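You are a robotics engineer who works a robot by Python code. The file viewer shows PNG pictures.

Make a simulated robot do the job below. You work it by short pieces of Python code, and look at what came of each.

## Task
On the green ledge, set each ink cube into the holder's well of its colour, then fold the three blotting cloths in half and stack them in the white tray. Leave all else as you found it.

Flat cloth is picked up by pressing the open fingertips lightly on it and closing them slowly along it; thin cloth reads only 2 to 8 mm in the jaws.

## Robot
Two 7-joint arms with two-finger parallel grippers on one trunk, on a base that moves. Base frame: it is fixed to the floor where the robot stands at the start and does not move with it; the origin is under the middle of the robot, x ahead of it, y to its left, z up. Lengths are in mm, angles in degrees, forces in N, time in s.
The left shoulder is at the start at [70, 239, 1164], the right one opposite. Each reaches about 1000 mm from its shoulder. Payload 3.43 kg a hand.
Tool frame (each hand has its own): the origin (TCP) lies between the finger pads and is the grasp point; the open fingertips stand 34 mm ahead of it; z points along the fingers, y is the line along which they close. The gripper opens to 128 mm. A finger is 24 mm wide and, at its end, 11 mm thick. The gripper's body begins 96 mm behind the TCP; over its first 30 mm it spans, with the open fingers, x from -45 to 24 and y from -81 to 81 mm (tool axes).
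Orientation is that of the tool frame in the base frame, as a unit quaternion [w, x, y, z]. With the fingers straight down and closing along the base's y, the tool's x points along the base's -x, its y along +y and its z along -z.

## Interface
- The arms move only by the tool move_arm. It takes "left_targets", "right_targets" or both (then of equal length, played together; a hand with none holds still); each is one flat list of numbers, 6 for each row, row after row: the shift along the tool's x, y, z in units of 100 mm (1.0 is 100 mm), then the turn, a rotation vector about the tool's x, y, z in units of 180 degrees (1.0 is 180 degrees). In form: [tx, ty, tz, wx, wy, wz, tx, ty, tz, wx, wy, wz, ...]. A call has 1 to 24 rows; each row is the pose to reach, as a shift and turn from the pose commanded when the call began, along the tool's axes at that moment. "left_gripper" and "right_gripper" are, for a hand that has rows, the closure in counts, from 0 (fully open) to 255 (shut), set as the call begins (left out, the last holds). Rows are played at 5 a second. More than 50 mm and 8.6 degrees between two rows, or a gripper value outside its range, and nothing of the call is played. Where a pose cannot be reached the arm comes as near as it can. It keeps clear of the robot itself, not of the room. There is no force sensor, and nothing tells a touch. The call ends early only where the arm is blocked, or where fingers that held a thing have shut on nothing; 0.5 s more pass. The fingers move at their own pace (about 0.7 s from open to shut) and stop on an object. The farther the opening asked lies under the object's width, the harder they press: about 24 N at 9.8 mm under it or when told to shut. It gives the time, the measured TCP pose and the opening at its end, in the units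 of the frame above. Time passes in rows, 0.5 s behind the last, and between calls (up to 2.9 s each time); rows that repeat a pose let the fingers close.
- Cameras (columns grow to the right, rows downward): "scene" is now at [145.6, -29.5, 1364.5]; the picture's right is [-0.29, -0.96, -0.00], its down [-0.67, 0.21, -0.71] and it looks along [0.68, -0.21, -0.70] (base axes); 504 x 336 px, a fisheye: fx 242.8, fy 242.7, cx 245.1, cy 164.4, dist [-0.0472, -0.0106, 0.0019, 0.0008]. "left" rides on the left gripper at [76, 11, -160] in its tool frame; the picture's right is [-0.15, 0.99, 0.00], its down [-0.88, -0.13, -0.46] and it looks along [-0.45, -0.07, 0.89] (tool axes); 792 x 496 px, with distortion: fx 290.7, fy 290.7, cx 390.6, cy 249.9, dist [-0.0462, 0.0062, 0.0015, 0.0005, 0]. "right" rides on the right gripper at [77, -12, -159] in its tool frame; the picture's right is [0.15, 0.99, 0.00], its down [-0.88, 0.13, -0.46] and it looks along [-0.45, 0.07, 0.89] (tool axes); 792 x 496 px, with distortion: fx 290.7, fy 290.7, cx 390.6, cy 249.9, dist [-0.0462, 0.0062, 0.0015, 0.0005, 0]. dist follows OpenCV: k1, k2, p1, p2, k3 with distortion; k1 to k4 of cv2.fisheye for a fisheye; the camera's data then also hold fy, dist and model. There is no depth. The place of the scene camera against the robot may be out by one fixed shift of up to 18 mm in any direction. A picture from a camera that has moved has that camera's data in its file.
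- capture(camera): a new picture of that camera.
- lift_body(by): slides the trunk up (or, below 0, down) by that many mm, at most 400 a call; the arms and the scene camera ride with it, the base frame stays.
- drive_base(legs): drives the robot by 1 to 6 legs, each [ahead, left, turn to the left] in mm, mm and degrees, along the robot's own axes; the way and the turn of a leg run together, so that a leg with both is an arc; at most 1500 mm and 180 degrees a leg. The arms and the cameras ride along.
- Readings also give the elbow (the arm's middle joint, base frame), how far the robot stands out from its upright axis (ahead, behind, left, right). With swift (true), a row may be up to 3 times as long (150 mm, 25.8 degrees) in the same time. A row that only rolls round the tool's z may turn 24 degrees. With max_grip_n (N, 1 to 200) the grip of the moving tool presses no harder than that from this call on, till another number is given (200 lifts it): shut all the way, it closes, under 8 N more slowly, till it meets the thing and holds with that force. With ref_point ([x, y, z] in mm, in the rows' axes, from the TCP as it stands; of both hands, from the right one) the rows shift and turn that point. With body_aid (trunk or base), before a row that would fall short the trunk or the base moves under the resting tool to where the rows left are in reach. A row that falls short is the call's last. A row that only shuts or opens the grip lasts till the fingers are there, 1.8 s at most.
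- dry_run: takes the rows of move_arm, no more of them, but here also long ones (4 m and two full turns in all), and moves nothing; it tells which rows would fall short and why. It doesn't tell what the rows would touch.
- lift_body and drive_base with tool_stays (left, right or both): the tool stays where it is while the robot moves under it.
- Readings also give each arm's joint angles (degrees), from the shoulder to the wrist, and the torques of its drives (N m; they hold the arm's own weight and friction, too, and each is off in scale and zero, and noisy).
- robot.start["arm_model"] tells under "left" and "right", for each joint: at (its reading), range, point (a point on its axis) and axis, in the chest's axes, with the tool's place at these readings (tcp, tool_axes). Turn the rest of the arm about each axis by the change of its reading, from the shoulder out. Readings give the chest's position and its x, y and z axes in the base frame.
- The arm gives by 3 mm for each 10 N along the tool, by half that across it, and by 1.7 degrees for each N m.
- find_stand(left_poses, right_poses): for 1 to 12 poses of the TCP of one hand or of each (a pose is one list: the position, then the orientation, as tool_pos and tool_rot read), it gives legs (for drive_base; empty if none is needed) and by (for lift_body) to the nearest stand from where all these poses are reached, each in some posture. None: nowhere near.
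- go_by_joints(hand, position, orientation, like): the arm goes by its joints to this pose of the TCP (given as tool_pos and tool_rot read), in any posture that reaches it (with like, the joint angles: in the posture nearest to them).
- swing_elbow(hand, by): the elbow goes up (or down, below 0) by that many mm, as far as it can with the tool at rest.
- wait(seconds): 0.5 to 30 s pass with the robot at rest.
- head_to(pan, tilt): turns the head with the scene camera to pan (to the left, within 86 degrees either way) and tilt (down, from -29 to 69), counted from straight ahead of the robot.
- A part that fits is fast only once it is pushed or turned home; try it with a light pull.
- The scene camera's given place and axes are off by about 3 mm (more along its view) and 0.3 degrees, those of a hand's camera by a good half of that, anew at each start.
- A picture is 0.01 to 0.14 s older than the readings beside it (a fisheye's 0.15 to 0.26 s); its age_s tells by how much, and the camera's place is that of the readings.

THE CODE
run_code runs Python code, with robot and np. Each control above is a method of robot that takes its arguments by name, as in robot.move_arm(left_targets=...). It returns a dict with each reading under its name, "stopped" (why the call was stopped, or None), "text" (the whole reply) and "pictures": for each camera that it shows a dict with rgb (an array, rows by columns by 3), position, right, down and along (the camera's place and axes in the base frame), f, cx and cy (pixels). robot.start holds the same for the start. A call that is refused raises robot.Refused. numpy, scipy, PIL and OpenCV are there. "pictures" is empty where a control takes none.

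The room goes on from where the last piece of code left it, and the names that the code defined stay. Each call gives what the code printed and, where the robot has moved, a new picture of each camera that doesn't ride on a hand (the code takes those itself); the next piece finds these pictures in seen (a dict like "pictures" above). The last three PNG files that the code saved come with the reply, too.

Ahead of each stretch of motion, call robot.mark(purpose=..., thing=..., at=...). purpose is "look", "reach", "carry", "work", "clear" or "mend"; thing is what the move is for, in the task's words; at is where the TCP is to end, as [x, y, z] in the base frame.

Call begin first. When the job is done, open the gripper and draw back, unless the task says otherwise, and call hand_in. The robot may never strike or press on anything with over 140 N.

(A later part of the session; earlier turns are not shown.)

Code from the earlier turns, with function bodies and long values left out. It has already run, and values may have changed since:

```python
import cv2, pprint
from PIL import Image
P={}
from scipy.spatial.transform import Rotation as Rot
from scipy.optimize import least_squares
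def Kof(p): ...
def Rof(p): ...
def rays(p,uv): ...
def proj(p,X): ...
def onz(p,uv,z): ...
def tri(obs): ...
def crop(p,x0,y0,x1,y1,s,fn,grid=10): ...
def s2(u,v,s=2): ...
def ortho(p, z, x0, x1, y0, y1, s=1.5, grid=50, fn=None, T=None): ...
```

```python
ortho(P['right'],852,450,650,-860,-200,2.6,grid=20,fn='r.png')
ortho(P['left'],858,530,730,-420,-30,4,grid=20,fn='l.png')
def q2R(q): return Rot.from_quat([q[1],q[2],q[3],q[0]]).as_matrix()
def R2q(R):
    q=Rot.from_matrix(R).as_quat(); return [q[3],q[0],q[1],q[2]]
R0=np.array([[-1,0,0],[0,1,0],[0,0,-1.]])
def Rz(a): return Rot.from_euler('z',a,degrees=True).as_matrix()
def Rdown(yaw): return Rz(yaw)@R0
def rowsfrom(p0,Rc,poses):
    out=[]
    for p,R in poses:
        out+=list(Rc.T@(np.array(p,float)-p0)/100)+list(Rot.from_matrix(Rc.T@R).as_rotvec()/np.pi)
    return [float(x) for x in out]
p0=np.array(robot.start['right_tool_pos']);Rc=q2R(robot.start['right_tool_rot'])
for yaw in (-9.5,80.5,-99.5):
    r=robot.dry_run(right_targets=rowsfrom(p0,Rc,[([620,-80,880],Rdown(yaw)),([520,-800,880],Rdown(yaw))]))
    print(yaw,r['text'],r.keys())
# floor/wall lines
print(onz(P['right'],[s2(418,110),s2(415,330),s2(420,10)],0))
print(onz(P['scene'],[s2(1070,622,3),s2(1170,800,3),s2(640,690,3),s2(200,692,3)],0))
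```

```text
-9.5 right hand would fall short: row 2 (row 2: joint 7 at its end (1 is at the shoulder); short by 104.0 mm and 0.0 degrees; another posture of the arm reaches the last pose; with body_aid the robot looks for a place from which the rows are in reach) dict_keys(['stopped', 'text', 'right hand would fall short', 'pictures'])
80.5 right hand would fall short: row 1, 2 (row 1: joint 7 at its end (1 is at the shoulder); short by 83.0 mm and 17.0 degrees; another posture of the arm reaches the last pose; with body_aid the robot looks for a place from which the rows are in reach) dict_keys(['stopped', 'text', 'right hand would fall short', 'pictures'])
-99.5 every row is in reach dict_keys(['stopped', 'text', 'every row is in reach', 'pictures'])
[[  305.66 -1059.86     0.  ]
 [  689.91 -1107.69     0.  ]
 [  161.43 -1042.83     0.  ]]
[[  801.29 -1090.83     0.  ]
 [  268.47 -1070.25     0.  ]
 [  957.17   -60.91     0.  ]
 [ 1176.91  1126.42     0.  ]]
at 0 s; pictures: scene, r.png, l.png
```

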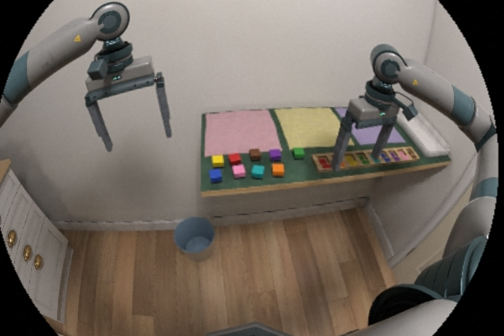

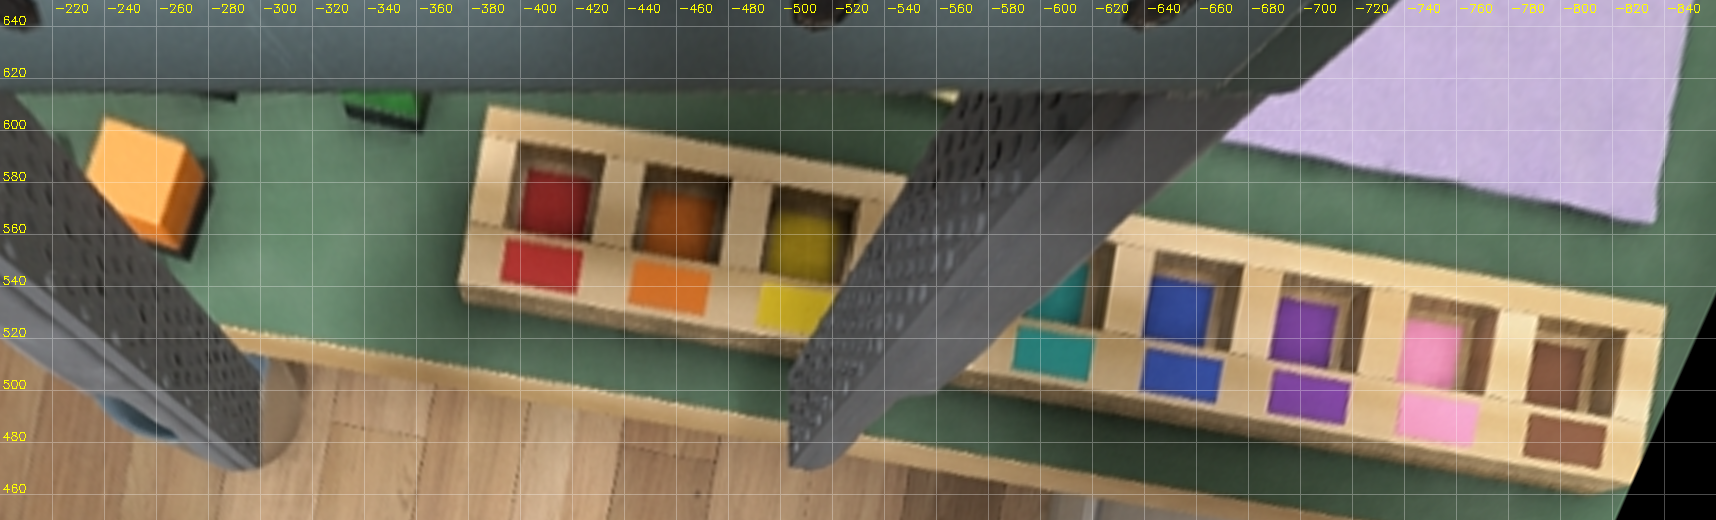

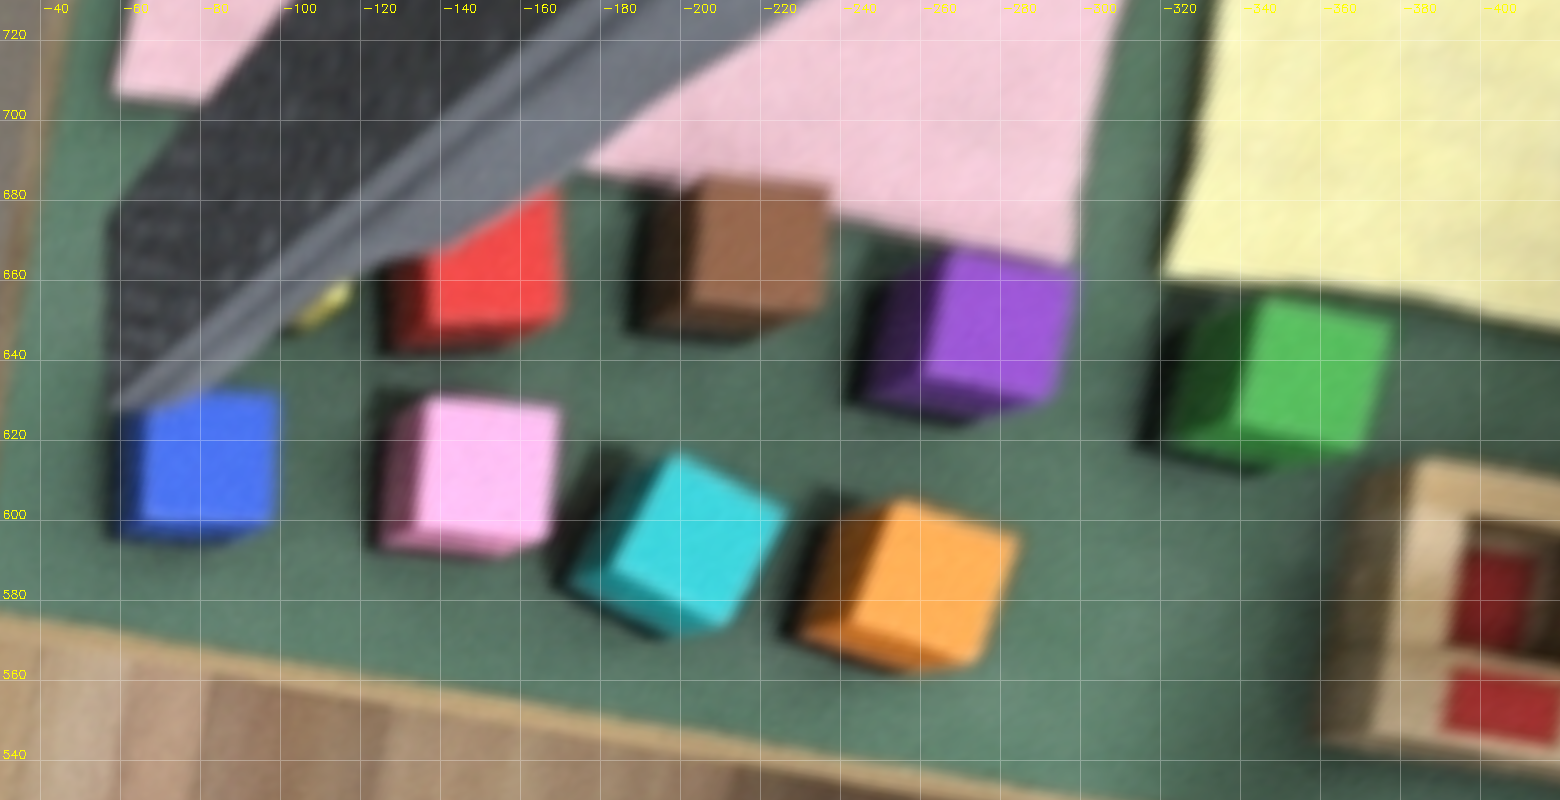

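```python
AM=robot.start['arm_model']
def fk(side,q):
    m=AM[side]; R=np.eye(3); t=np.zeros(3); pts=[]; axs=[]
    for i in range(7):
        p=np.array(m['point'][i]);a=np.array(m['axis'][i]);a=a/np.linalg.norm(a)
        pts.append(R@p+t); axs.append(R@a)
        Ri=Rot.from_rotvec(a*np.radians(q[i]-m['at'][i])).as_matrix()
        t=t+R@(p-Ri@p); R=R@Ri
    return R@np.array(m['tcp'])+t, R@np.array(m['tool_axes']).T, np.array(pts), np.array(axs)
LY=-9.6; LC=np.array([580,-25,0.]); LR=Rz(LY)
def L2B(p): return np.array(p,float)@LR.T+LC
def B2L(p): return (np.array(p,float)-LC)@LR
def Rx(a): return Rot.from_euler('x',a,degrees=True).as_matrix()
def Ry(a): return Rot.from_euler('y',a,degrees=True).as_matrix()
def ik(side,p,R,sw,q0=None):
    # p,R in chest frame; sw swivel: 0 = elbow outward horizontal, +90 up, -90 down
    m=AM[side]; lo,hi=np.array(m['range']).T
    S=np.array(m['point'][1]); W=p-R[:,2]*236; d=W-S; D=np.linalg.norm(d); d/=D
    if D>760: return None
    a=(430**2-338**2+D*D)/(2*D); h=np.sqrt(max(430**2-a*a,0))
    o=np.cross([0,0,1.],d);o/=np.linalg.norm(o); up=np.cross(d,o)
    if side=='right': o=-o
    E=S+a*d+h*(np.cos(np.radians(sw))*o+np.sin(np.radians(sw))*up)
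    def f(q):
        t,Rr,pts,_=fk(side,q)
        return np.r_[t-p,Rot.from_matrix(Rr@R.T).as_rotvec()*300,(pts[3]-E)*.2]
    best=None
    for j7 in (None,0,100):
        qq=np.array(m['at'] if q0 is None else q0,float)
        if j7 is not None: qq[6]=j7
        s=least_squares(f,np.clip(qq,lo+1,hi-1),bounds=(lo,hi),max_nfev=60)
        e=np.linalg.norm(s.fun[:6])
        if best is None or e<best[1]: best=(s.x,e,fk(side,s.x)[2])
        if e<2: break
    return best
def test(stand,side,pL,RL,sws=(-20,0,20,45,70),cz=1163):
    Rc=Rz(stand[2]); c=np.array([stand[0],stand[1],cz])
    for sw in sws:
        r=ik(side,Rc.T@(np.array(pL)-c),Rc.T@RL,sw)
        if r is None: print('  ',side,'too far');break
        print('  ',side,sw,'q',r[0].round(0),'err %.1f'%r[1],'elbow',(Rc@r[2][3]+c).round(0),'wrist',(Rc@r[2][5]+c).round(0))
print('walls',B2L([[305.66,-1059.86,0],[689.91,-1107.69,0],[161,-1043,0],[915,-500,832],[822,-1010,832]]), B2L([4.5,-2.1,0]))
for st in [(-400,-200,0),(-400,-230,-20)]:
    print('pink',st)
    test(st,'left',[345,-150,866],Ry(-8)@R0,(0,30))
    test(st,'right',[175,-150,866],Ry(-8)@R0,(0,30,60))
    print(' cubes')
    test(st,'right',[45,-55,880],Rdown(-90),(0,30))
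    test(st,'right',[60,-815,880],Rdown(-90),(0,30))
for st in [(-330,-560,-45),(-330,-600,-30)]:
    print('tray',st)
    test(st,'left',[310,-1020,1000],Rx(-30)@R0,(0,30))
    test(st,'right',[140,-1020,1000],Rx(-30)@R0,(-40,-20,0,30,60,80))
```

```text
walls [[  -97.92 -1066.12     0.  ]
 [  288.93 -1049.2      0.  ]
 [ -243.36 -1073.62     0.  ]
 [  409.52  -412.48   832.  ]
 [  402.88  -930.85   832.  ]] [-571.26  -73.4     0.  ]
pink (-400, -200, 0)
   left 0 q [  85.   13.  -92.   67. -100.   81. -125.] err 0.0 elbow [  89.  103. 1127.] wrist [ 312. -150. 1100.]
   left 30 q [  99.    9. -121.   67.  -76.   63. -126.] err 0.0 elbow [  91.   77. 1216.] wrist [ 312. -150. 1100.]
   right 0 q [  85.   10.  -93.   97. -103.   86.  -93.] err 0.0 elbow [  91. -483. 1125.] wrist [ 142. -150. 1100.]
   right 30 q [ 104.    5. -119.   97.  -87.   61.  -90.] err 0.0 elbow [  86. -446. 1253.] wrist [ 142. -150. 1100.]
   right 60 q [ 119.   -8. -141.   97.  -64.   37.  -98.] err 0.0 elbow [  46. -359. 1347.] wrist [ 142. -150. 1100.]
 cubes
   right 0 q [ 86.  -2. -94. 101. -94.  87.  13.] err 0.0 elbow [  92. -390. 1134.] wrist [  45.  -55. 1116.]
   right 30 q [ 106.   -7. -114.  101.  -78.   62.   12.] err 0.0 elbow [  74. -356. 1268.] wrist [  45.  -55. 1116.]
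   right 0 q [ 44.  85. -48. 100. -94.  87. -76.] err 0.0 elbow [-274. -862. 1134.] wrist [  60. -815. 1116.]
   right 30 q [ 133.   82. -147.   99.  -86.   76.  -76.] err 4.3 elbow [-259. -860. 1198.] wrist [  66. -814. 1116.]
pink (-400, -230, -20)
   left 0 q [  83.   47.  -89.   91. -102.   83. -115.] err 0.0 elbow [ 139.  139. 1125.] wrist [ 312. -150. 1100.]
   left 30 q [ 107.   41. -130.   91.  -84.   59. -113.] err 0.0 elbow [ 145.  104. 1247.] wrist [ 312. -150. 1100.]
   right 0 q [  85.  -18.  -94.   74. -101.   83. -107.] err 0.0 elbow [   8. -459. 1127.] wrist [ 142. -150. 1100.]
   right 30 q [ 101.  -22. -114.   74.  -79.   64. -107.] err 0.0 elbow [   3. -431. 1226.] wrist [ 142. -150. 1100.]
   right 60 q [ 106.  -23. -120.   75.  -72.   57. -108.] err 5.0 elbow [  -3. -422. 1253.] wrist [ 139. -155. 1102.]
 cubes
   right 0 q [ 83. -23. -92.  86. -97.  88.  -1.] err 23.0 elbow [   4. -420. 1118.] wrist [  42.  -84. 1116.]
   right 30 q [ 91. -23. -98.  87. -89.  79.  -0.] err 26.5 elbow [   6. -421. 1166.] wrist [  42.  -88. 1119.]
   right 0 q [ 84.  54. -88.  90. -94.  87. -74.] err 0.0 elbow [-272. -878. 1135.] wrist [  60. -815. 1116.]
   right 30 q [ 111.   47. -133.   90.  -74.   64.  -76.] err 0.0 elbow [-245. -858. 1256.] wrist [  60. -815. 1116.]
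tray (-330, -560, -45)
   left 0 q [ 93.  32. -90.  80. -89.  63. -86.] err 0.0 elbow [ 296. -565. 1187.] wrist [ 310. -902. 1204.]
   left 30 q [ 112.   27. -124.   80.  -64.   42.  -93.] err 0.0 elbow [ 270. -579. 1296.] wrist [ 310. -902. 1204.]
   right -40 q [  87.    4.  -80.   86. -120.  115. -152.] err 6.0 elbow [ -145. -1075.  1149.] wrist [ 141. -903. 1201.]
   right -20 q [  88.    4.  -81.   86. -119.  115. -151.] err 2.4 elbow [ -146. -1076.  1154.] wrist [ 140. -903. 1203.]
   right 0 q [  93.    4.  -88.   86. -112.  110. -148.] err 0.0 elbow [ -148. -1078.  1188.] wrist [ 140. -902. 1204.]
   right 30 q [ 111.    1. -113.   86.  -92.   88. -143.] err 0.0 elbow [ -149. -1046.  1304.] wrist [ 140. -902. 1204.]
   right 60 q [ 125.   -9. -136.   86.  -71.   65. -147.] err 0.0 elbow [-137. -961. 1389.] wrist [ 140. -902. 1204.]
   right 80 q [ 131.  -17. -147.   86.  -58.   55. -153.] err 0.8 elbow [-126. -903. 1413.] wrist [ 140. -901. 1204.]
tray (-330, -600, -30)
   left 0 q [ 93.  15. -89.  70. -85.  63. -95.] err 0.0 elbow [ 251. -569. 1187.] wrist [ 310. -902. 1204.]
   left 30 q [ 108.   11. -118.   70.  -57.   45. -103.] err 0.0 elbow [ 229. -583. 1281.] wrist [ 310. -902. 1204.]
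   right -40 q [  92.   20.  -87.  102. -107.  115. -134.] err 7.9 elbow [  -93. -1147.  1181.] wrist [ 141. -904. 1200.]
   right -20 q [  93.   20.  -88.  102. -107.  115. -133.] err 4.3 elbow [  -94. -1147.  1185.] wrist [ 140. -904. 1202.]
   right 0 q [  93.   20.  -88.  102. -106.  115. -133.] err 0.1 elbow [  -93. -1146.  1191.] wrist [ 140. -902. 1204.]
   right 30 q [ 114.   16. -117.  102.  -90.   90. -129.] err 0.0 elbow [  -99. -1109.  1324.] wrist [ 140. -902. 1204.]
   right 60 q [ 130.    3. -141.  102.  -73.   65. -133.] err 0.0 elbow [  -95. -1010.  1422.] wrist [ 140. -902. 1204.]
   right 80 q [ 133.   -2. -147.  102.  -67.   59. -136.] err 2.7 elbow [ -91. -974. 1439.] wrist [ 140. -899. 1205.]
at 0 s; pictures: none, as the robot has not moved
```

```python
S=dict(robot.start)
def upd(r):
    global S
    for k,v in r.items():
        if k not in('pictures','text'): S[k]=v
    return r
def leg_to(stand):
    x,y,h=S['robot x, y, heading']; tgt=L2B([stand[0],stand[1],0]); th=np.radians(stand[2]+LY-h)
    d=(Rz(h).T@(tgt-np.array([x,y,0])))[:2]
    if abs(th)>1e-4:
        V=np.array([[np.sin(th),-(1-np.cos(th))],[1-np.cos(th),np.sin(th)]])/th; d=np.linalg.solve(V,d)
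    return [float(d[0]),float(d[1]),float(np.degrees(th))]
def poseL(side): return B2L(S[side+'_tool_pos']), LR.T@q2R(S[side+'_tool_rot'])
def eul(R): return Rot.from_matrix(R@R0.T).as_euler('xyz',degrees=True)
def show():
    x,y,h=S['robot x, y, heading']
    print('t',S['time_s'],'stopped',S['stopped'],'base',B2L([x,y,0])[:2],round(h-LY,1),'chest z',S['chest position'][2])
    for s in('left','right'):
        p,R=poseL(s); print(' ',s,p,eul(R),'w',S[s+'_width'],'elbow',B2L(S[s+'_elbow']).round(0),'q',np.round(S[s+'_joint angles']))
def capL(c):
    p=dict(robot.capture(camera=c)['pictures'][c]); return toL(p,c)
def toL(p,c):
    p=dict(p); p['position']=B2L(p['position'])
    for k in('right','down','along'): p[k]=LR.T@np.array(p[k])
    p['cam']=c
    if c!='scene': p['tp'],p['tR']=poseL(c); p['w']=S[c+'_width']
    return p
PL={c:toL(P[c],c) for c in P}
leg=leg_to((-400,-200,0)); print(leg)
robot.mark(purpose='reach',thing='ink cubes on the green ledge',at=L2B([45,-605,1000]).tolist())
r=upd(robot.drive_base(legs=[leg])); print(r['text']); show()
P1={c:capL(c) for c in P}
Image.fromarray(P1['right']['rgb']).resize((1584,992),Image.LANCZOS).save('r.png')
Image.fromarray(P1['left']['rgb']).resize((1584,992),Image.LANCZOS).save('l.png')
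Image.fromarray(P1['scene']['rgb']).resize((1512,1008),Image.LANCZOS).save('s.png')
```

```text
[160.01468782406494, -140.9414160053058, -9.799999999999999]
time_s: 2.1
left_tool_pos: [725.8, -167.8, 1088.1]
left_tool_rot: [-0.002, 0.085, 0.996, 0.002]
left_width: 128.0
left_joint angles: [105.6, 26.3, -86.4, 100.0, -74.3, 97.8, -104.9]
left_joint torques: [26.61, 0.98, 9.59, -2.19, 0.19, -0.04, -0.07]
left_elbow: [661.0, 163.0, 1273.0]
right_tool_pos: [520.8, -633.0, 998.6]
right_tool_rot: [-0.002, 0.085, 0.996, 0.002]
right_width: 128.0
right_joint angles: [99.2, 74.9, -87.7, 125.2, -81.5, 97.7, -129.0]
right_joint torques: [14.29, -3.88, 7.57, -0.91, 0.11, 0.05, -0.06]
right_elbow: [245.0, -825.0, 1188.0]
trunk travel left (down, up): [-644.0, 296.0]
robot x, y, heading: [150.1, -154.2, -9.8]
stands out: [620.0, 300.0, 460.0, 720.0]
chest position: [150.8, -157.3, 1163.1]
chest axes: [[0.9854, -0.1701, -0.0043], [0.1701, 0.9854, 0.0021], [0.0039, -0.0028, 1.0]]
head pan, tilt: [-17.0, 44.3]
t 2.1 stopped None base [-402.33 -199.08] -0.2 chest z 1163.1
  left [ 167.57 -116.49 1088.1 ] [ 0.21  0.25 -0.16] w 128.0 elbow [  49.  199. 1273.] q [ 106.   26.  -86.  100.  -74.   98. -105.]
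  right [  43.02 -609.36  998.6 ] [ 0.21  0.25 -0.16] w 128.0 elbow [-197. -845. 1188.] q [  99.   75.  -88.  125.  -82.   98. -129.]
at 2 s; pictures: scene, r.png, l.png, s.png
```

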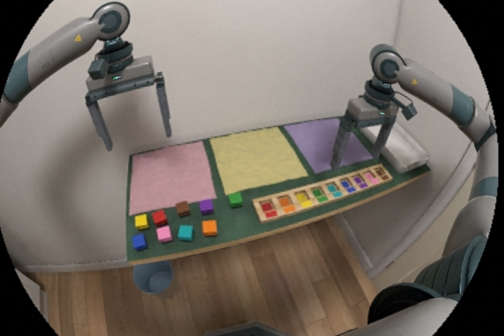

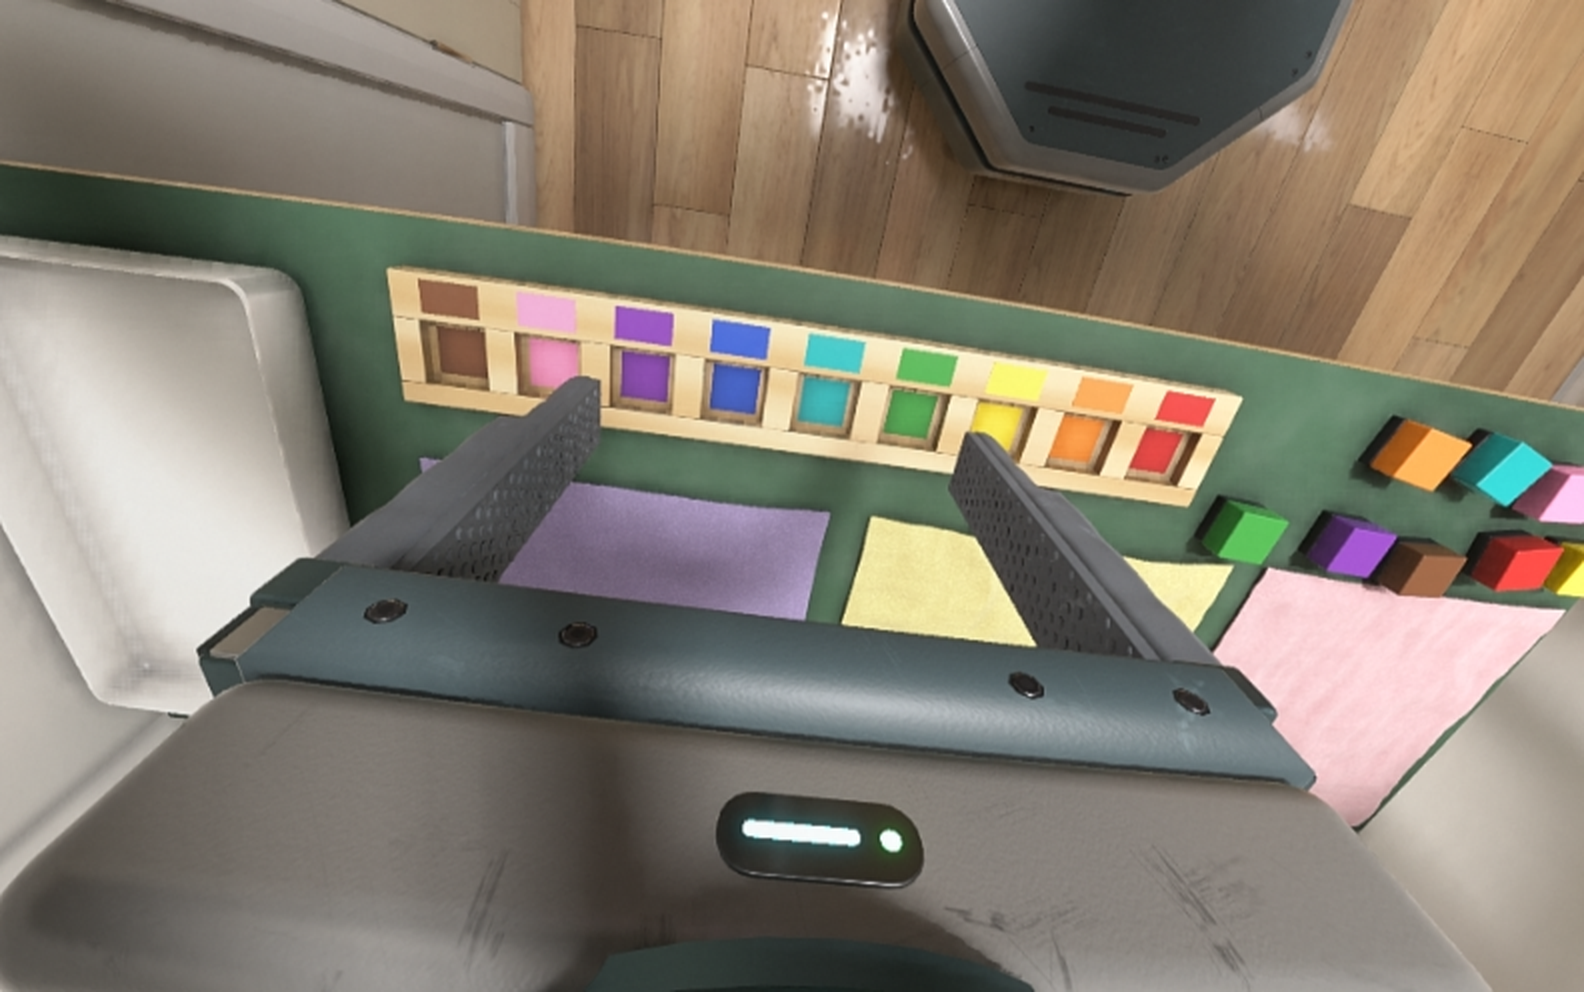

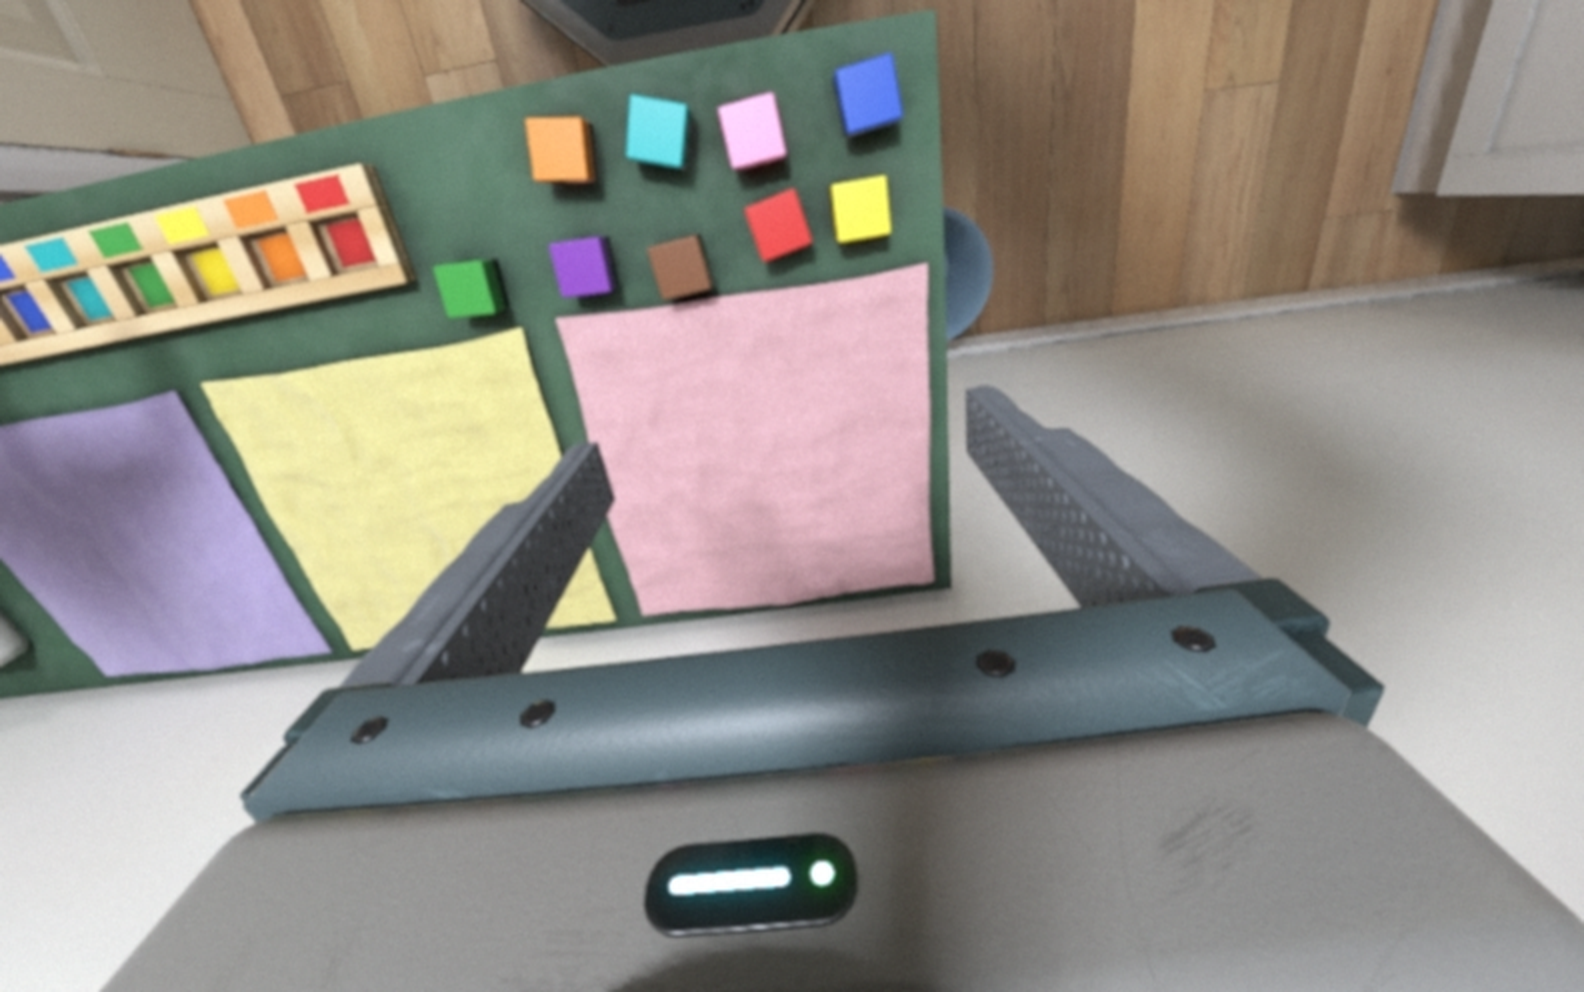

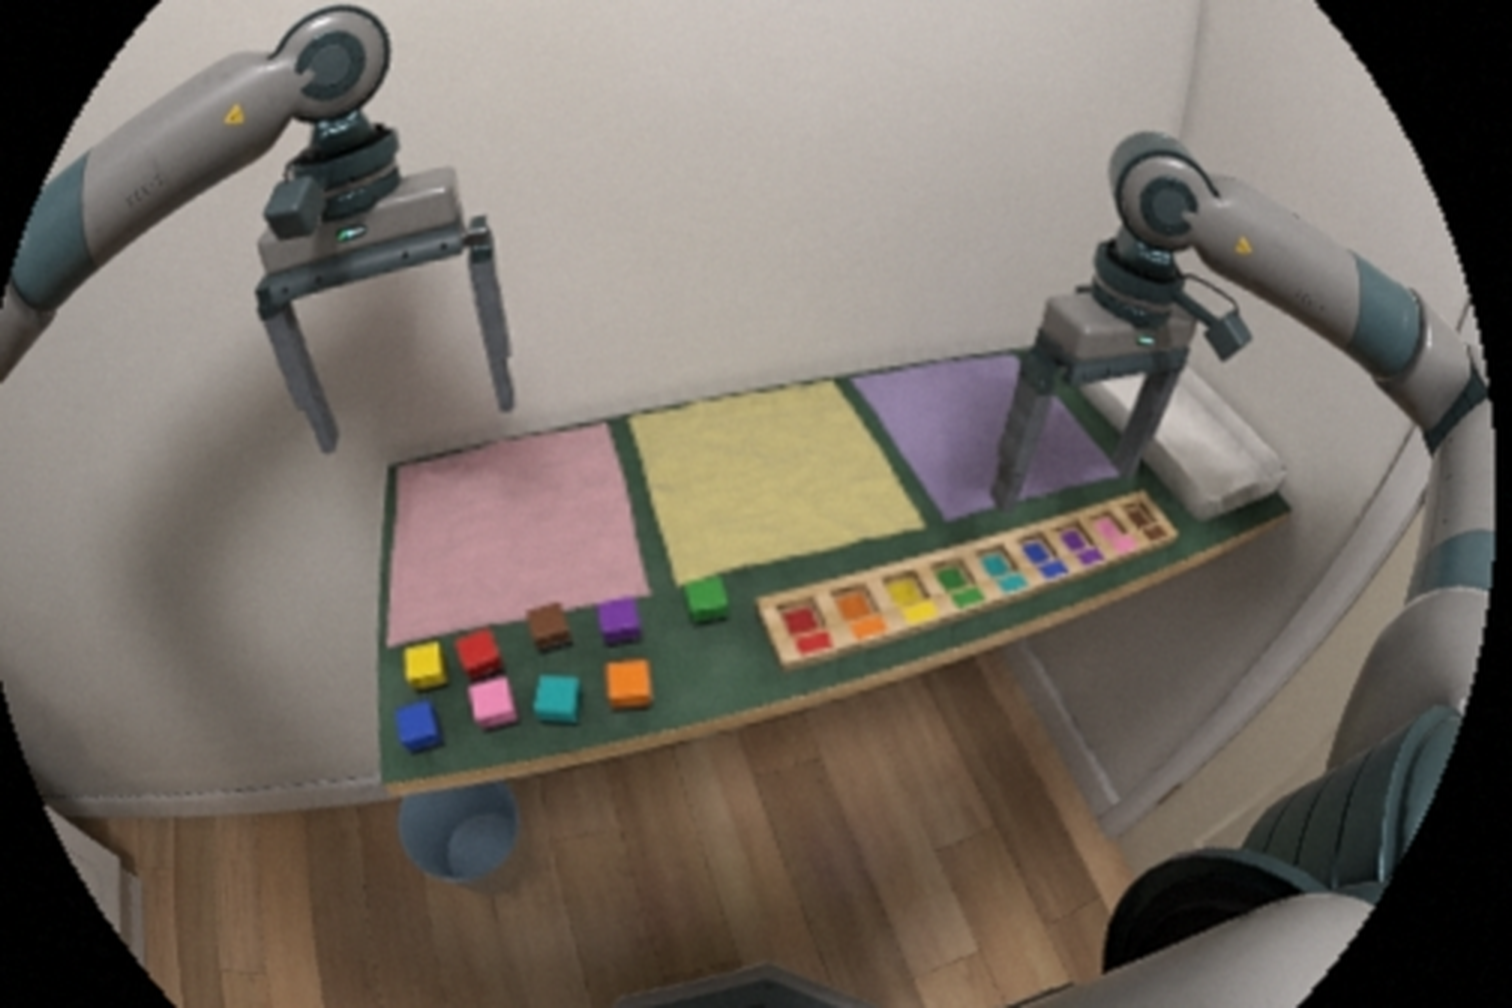

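```python
a=ortho(P1['left'],832,-20,440,-900,20,1.8,fn='l.png')
a=ortho(P1['right'],832,-20,440,-1120,20,1.5,fn='r.png')
i1=ortho(P1['right'],852,10,110,-850,-340,3.3,grid=20)
i2=ortho(PL['right'],852,10,110,-850,-340,3.3,grid=20)
i3=ortho(P1['left'],852,10,110,-850,-340,3.3,grid=20)
Image.fromarray(np.vstack([i1,i2,i3])).save('s.png')
```

```text
at 2 s; pictures: l.png, r.png, s.png
```

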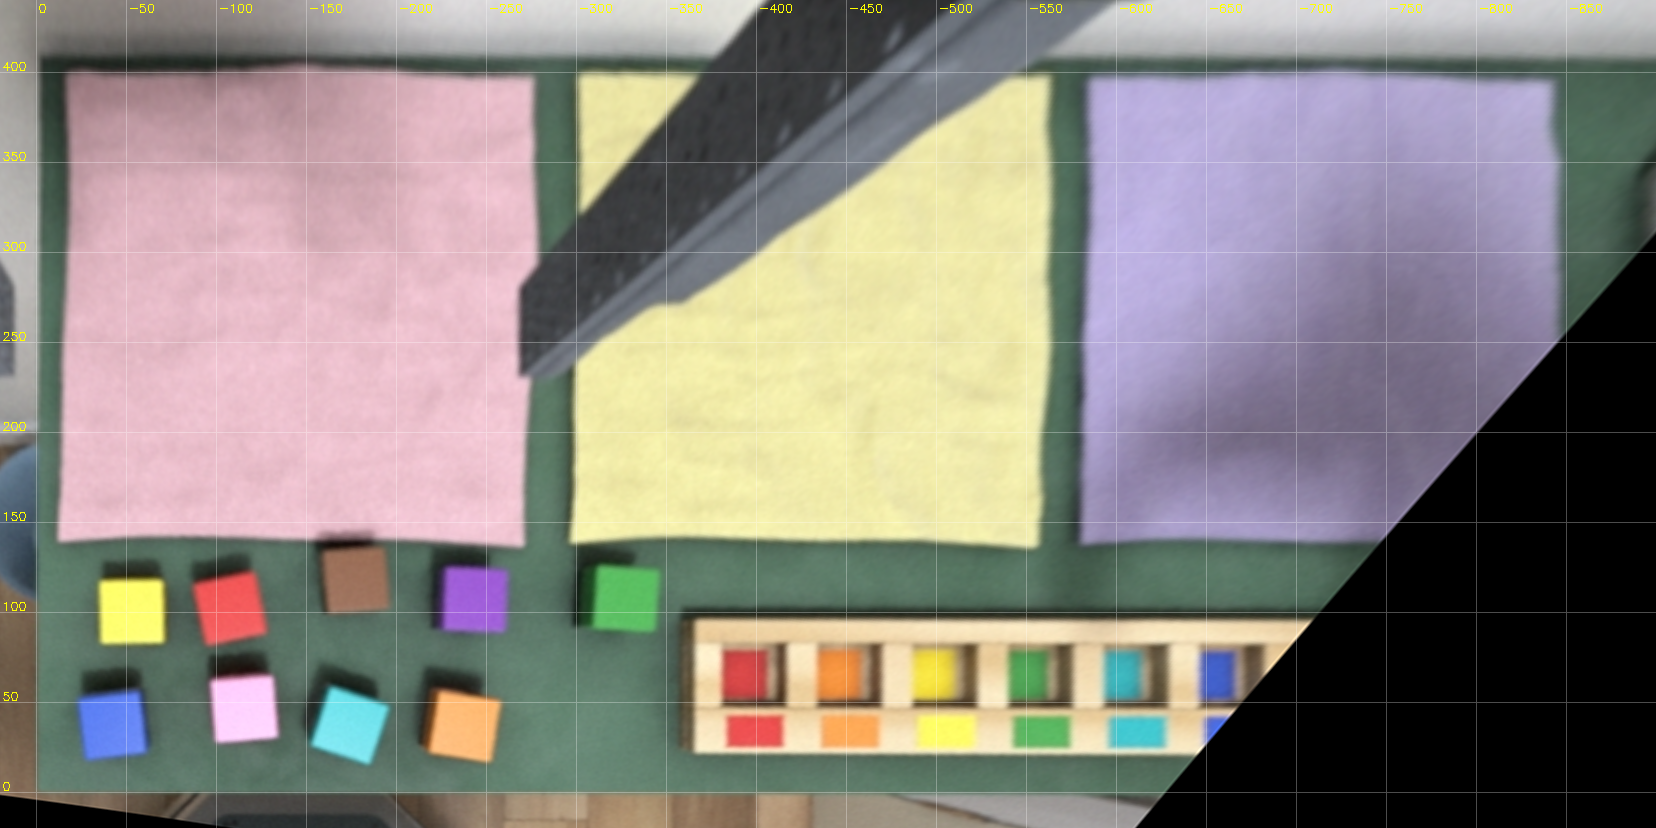

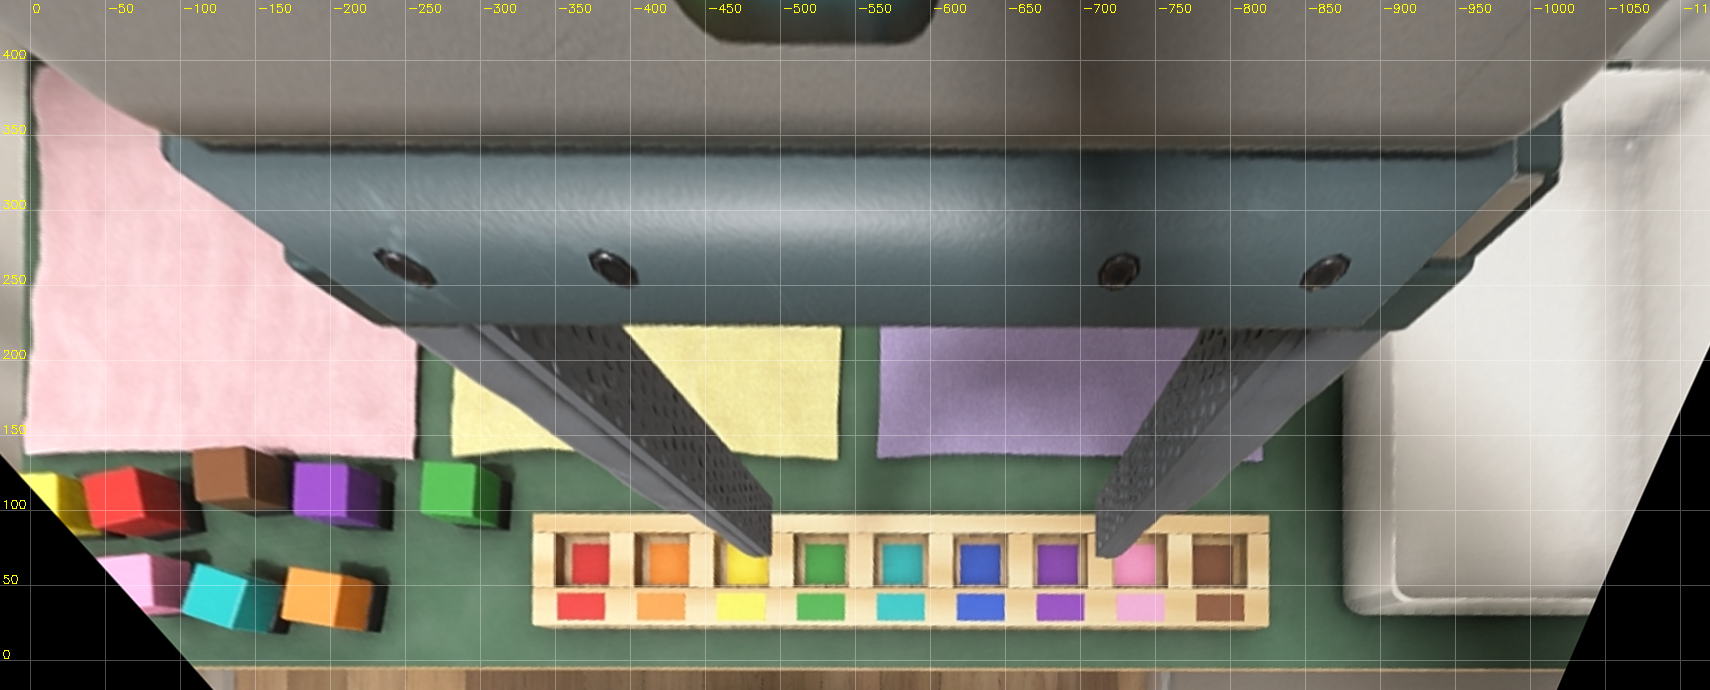

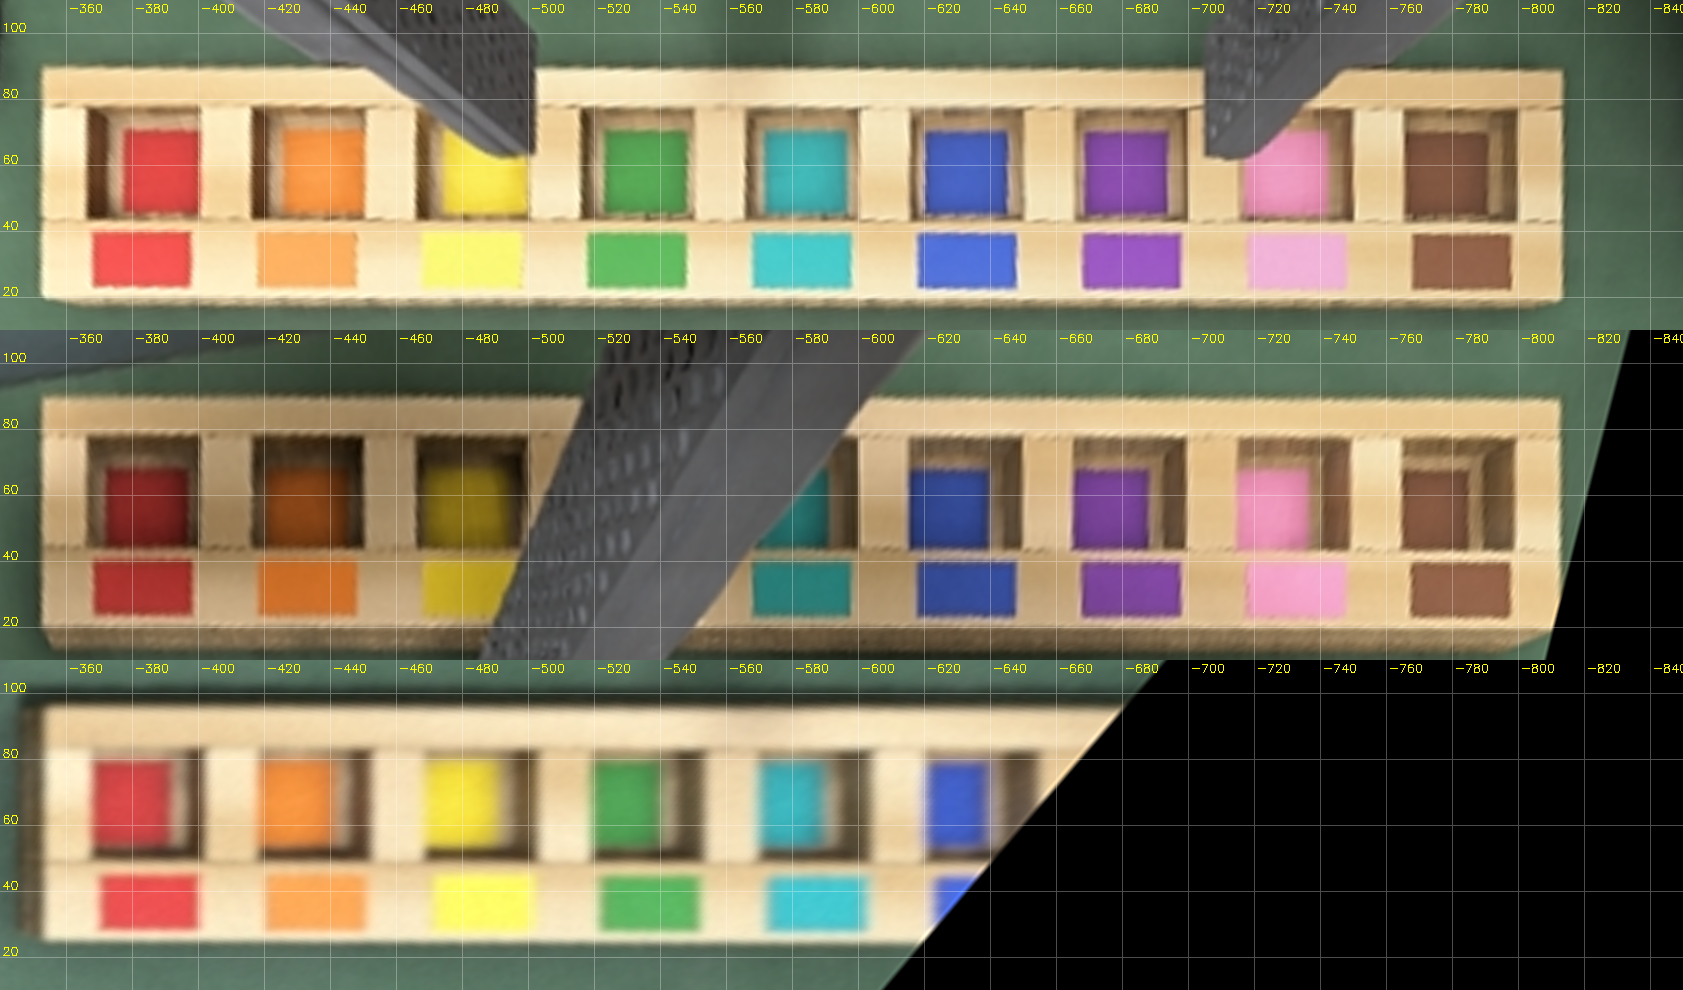

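```python
from scipy.ndimage import map_coordinates
CAL={'left':np.zeros(6),'right':np.zeros(6)}
def cor(p,cal=None):
    if p['cam']=='scene': return p
    cal=CAL[p['cam']] if cal is None else cal
    q=dict(p); tR=p['tR']; dR=tR@Rot.from_rotvec(np.radians(cal[3:])).as_matrix()@tR.T
    q['position']=p['position']+tR@cal[:3]
    for k in('right','down','along'): q[k]=dR@p[k]
    return q
def T2L(p,X): return p['tp']+np.array(X,float)@p['tR'].T
def overlay(p,polys,box,s,fn=None):
    x0,y0,x1,y1=box
    im=cv2.resize(np.ascontiguousarray(p['rgb'][y0:y1,x0:x1]),None,fx=s,fy=s,interpolation=cv2.INTER_CUBIC)
    for pl in polys:
        uv=(proj(p,pl)-[x0,y0]+.5)*s-.5
        if np.abs(uv).max()<1e4: cv2.polylines(im,[(uv*16).astype(np.int32)],True,(255,0,255),1,cv2.LINE_AA,4)
    if fn: Image.fromarray(im).save(fn)
    return im
def fingers(p):
    w=p['w']/2
    return [T2L(p,[[12,s*w,34],[-12,s*w,34],[-12,s*w,-60],[12,s*w,-60]]) for s in(1,-1)]+[T2L(p,[[12,s*w,34],[12,s*(w+11),34],[12,s*(w+11),0],[12,s*w,0]]) for s in (1,-1)]
ims=[overlay(P1[c],fingers(P1[c]),(200,170,600,310),4) for c in('right','left')]
Image.fromarray(np.vstack(ims)).save('r.png')
ims=[ortho(P1['left'],862,10,145,-360,-10,4,grid=20),ortho(P1['right'],862,10,145,-360,-10,4,grid=20)]
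Image.fromarray(np.vstack(ims)).save('l.png')
```

```text
at 2 s; pictures: r.png, l.png
```

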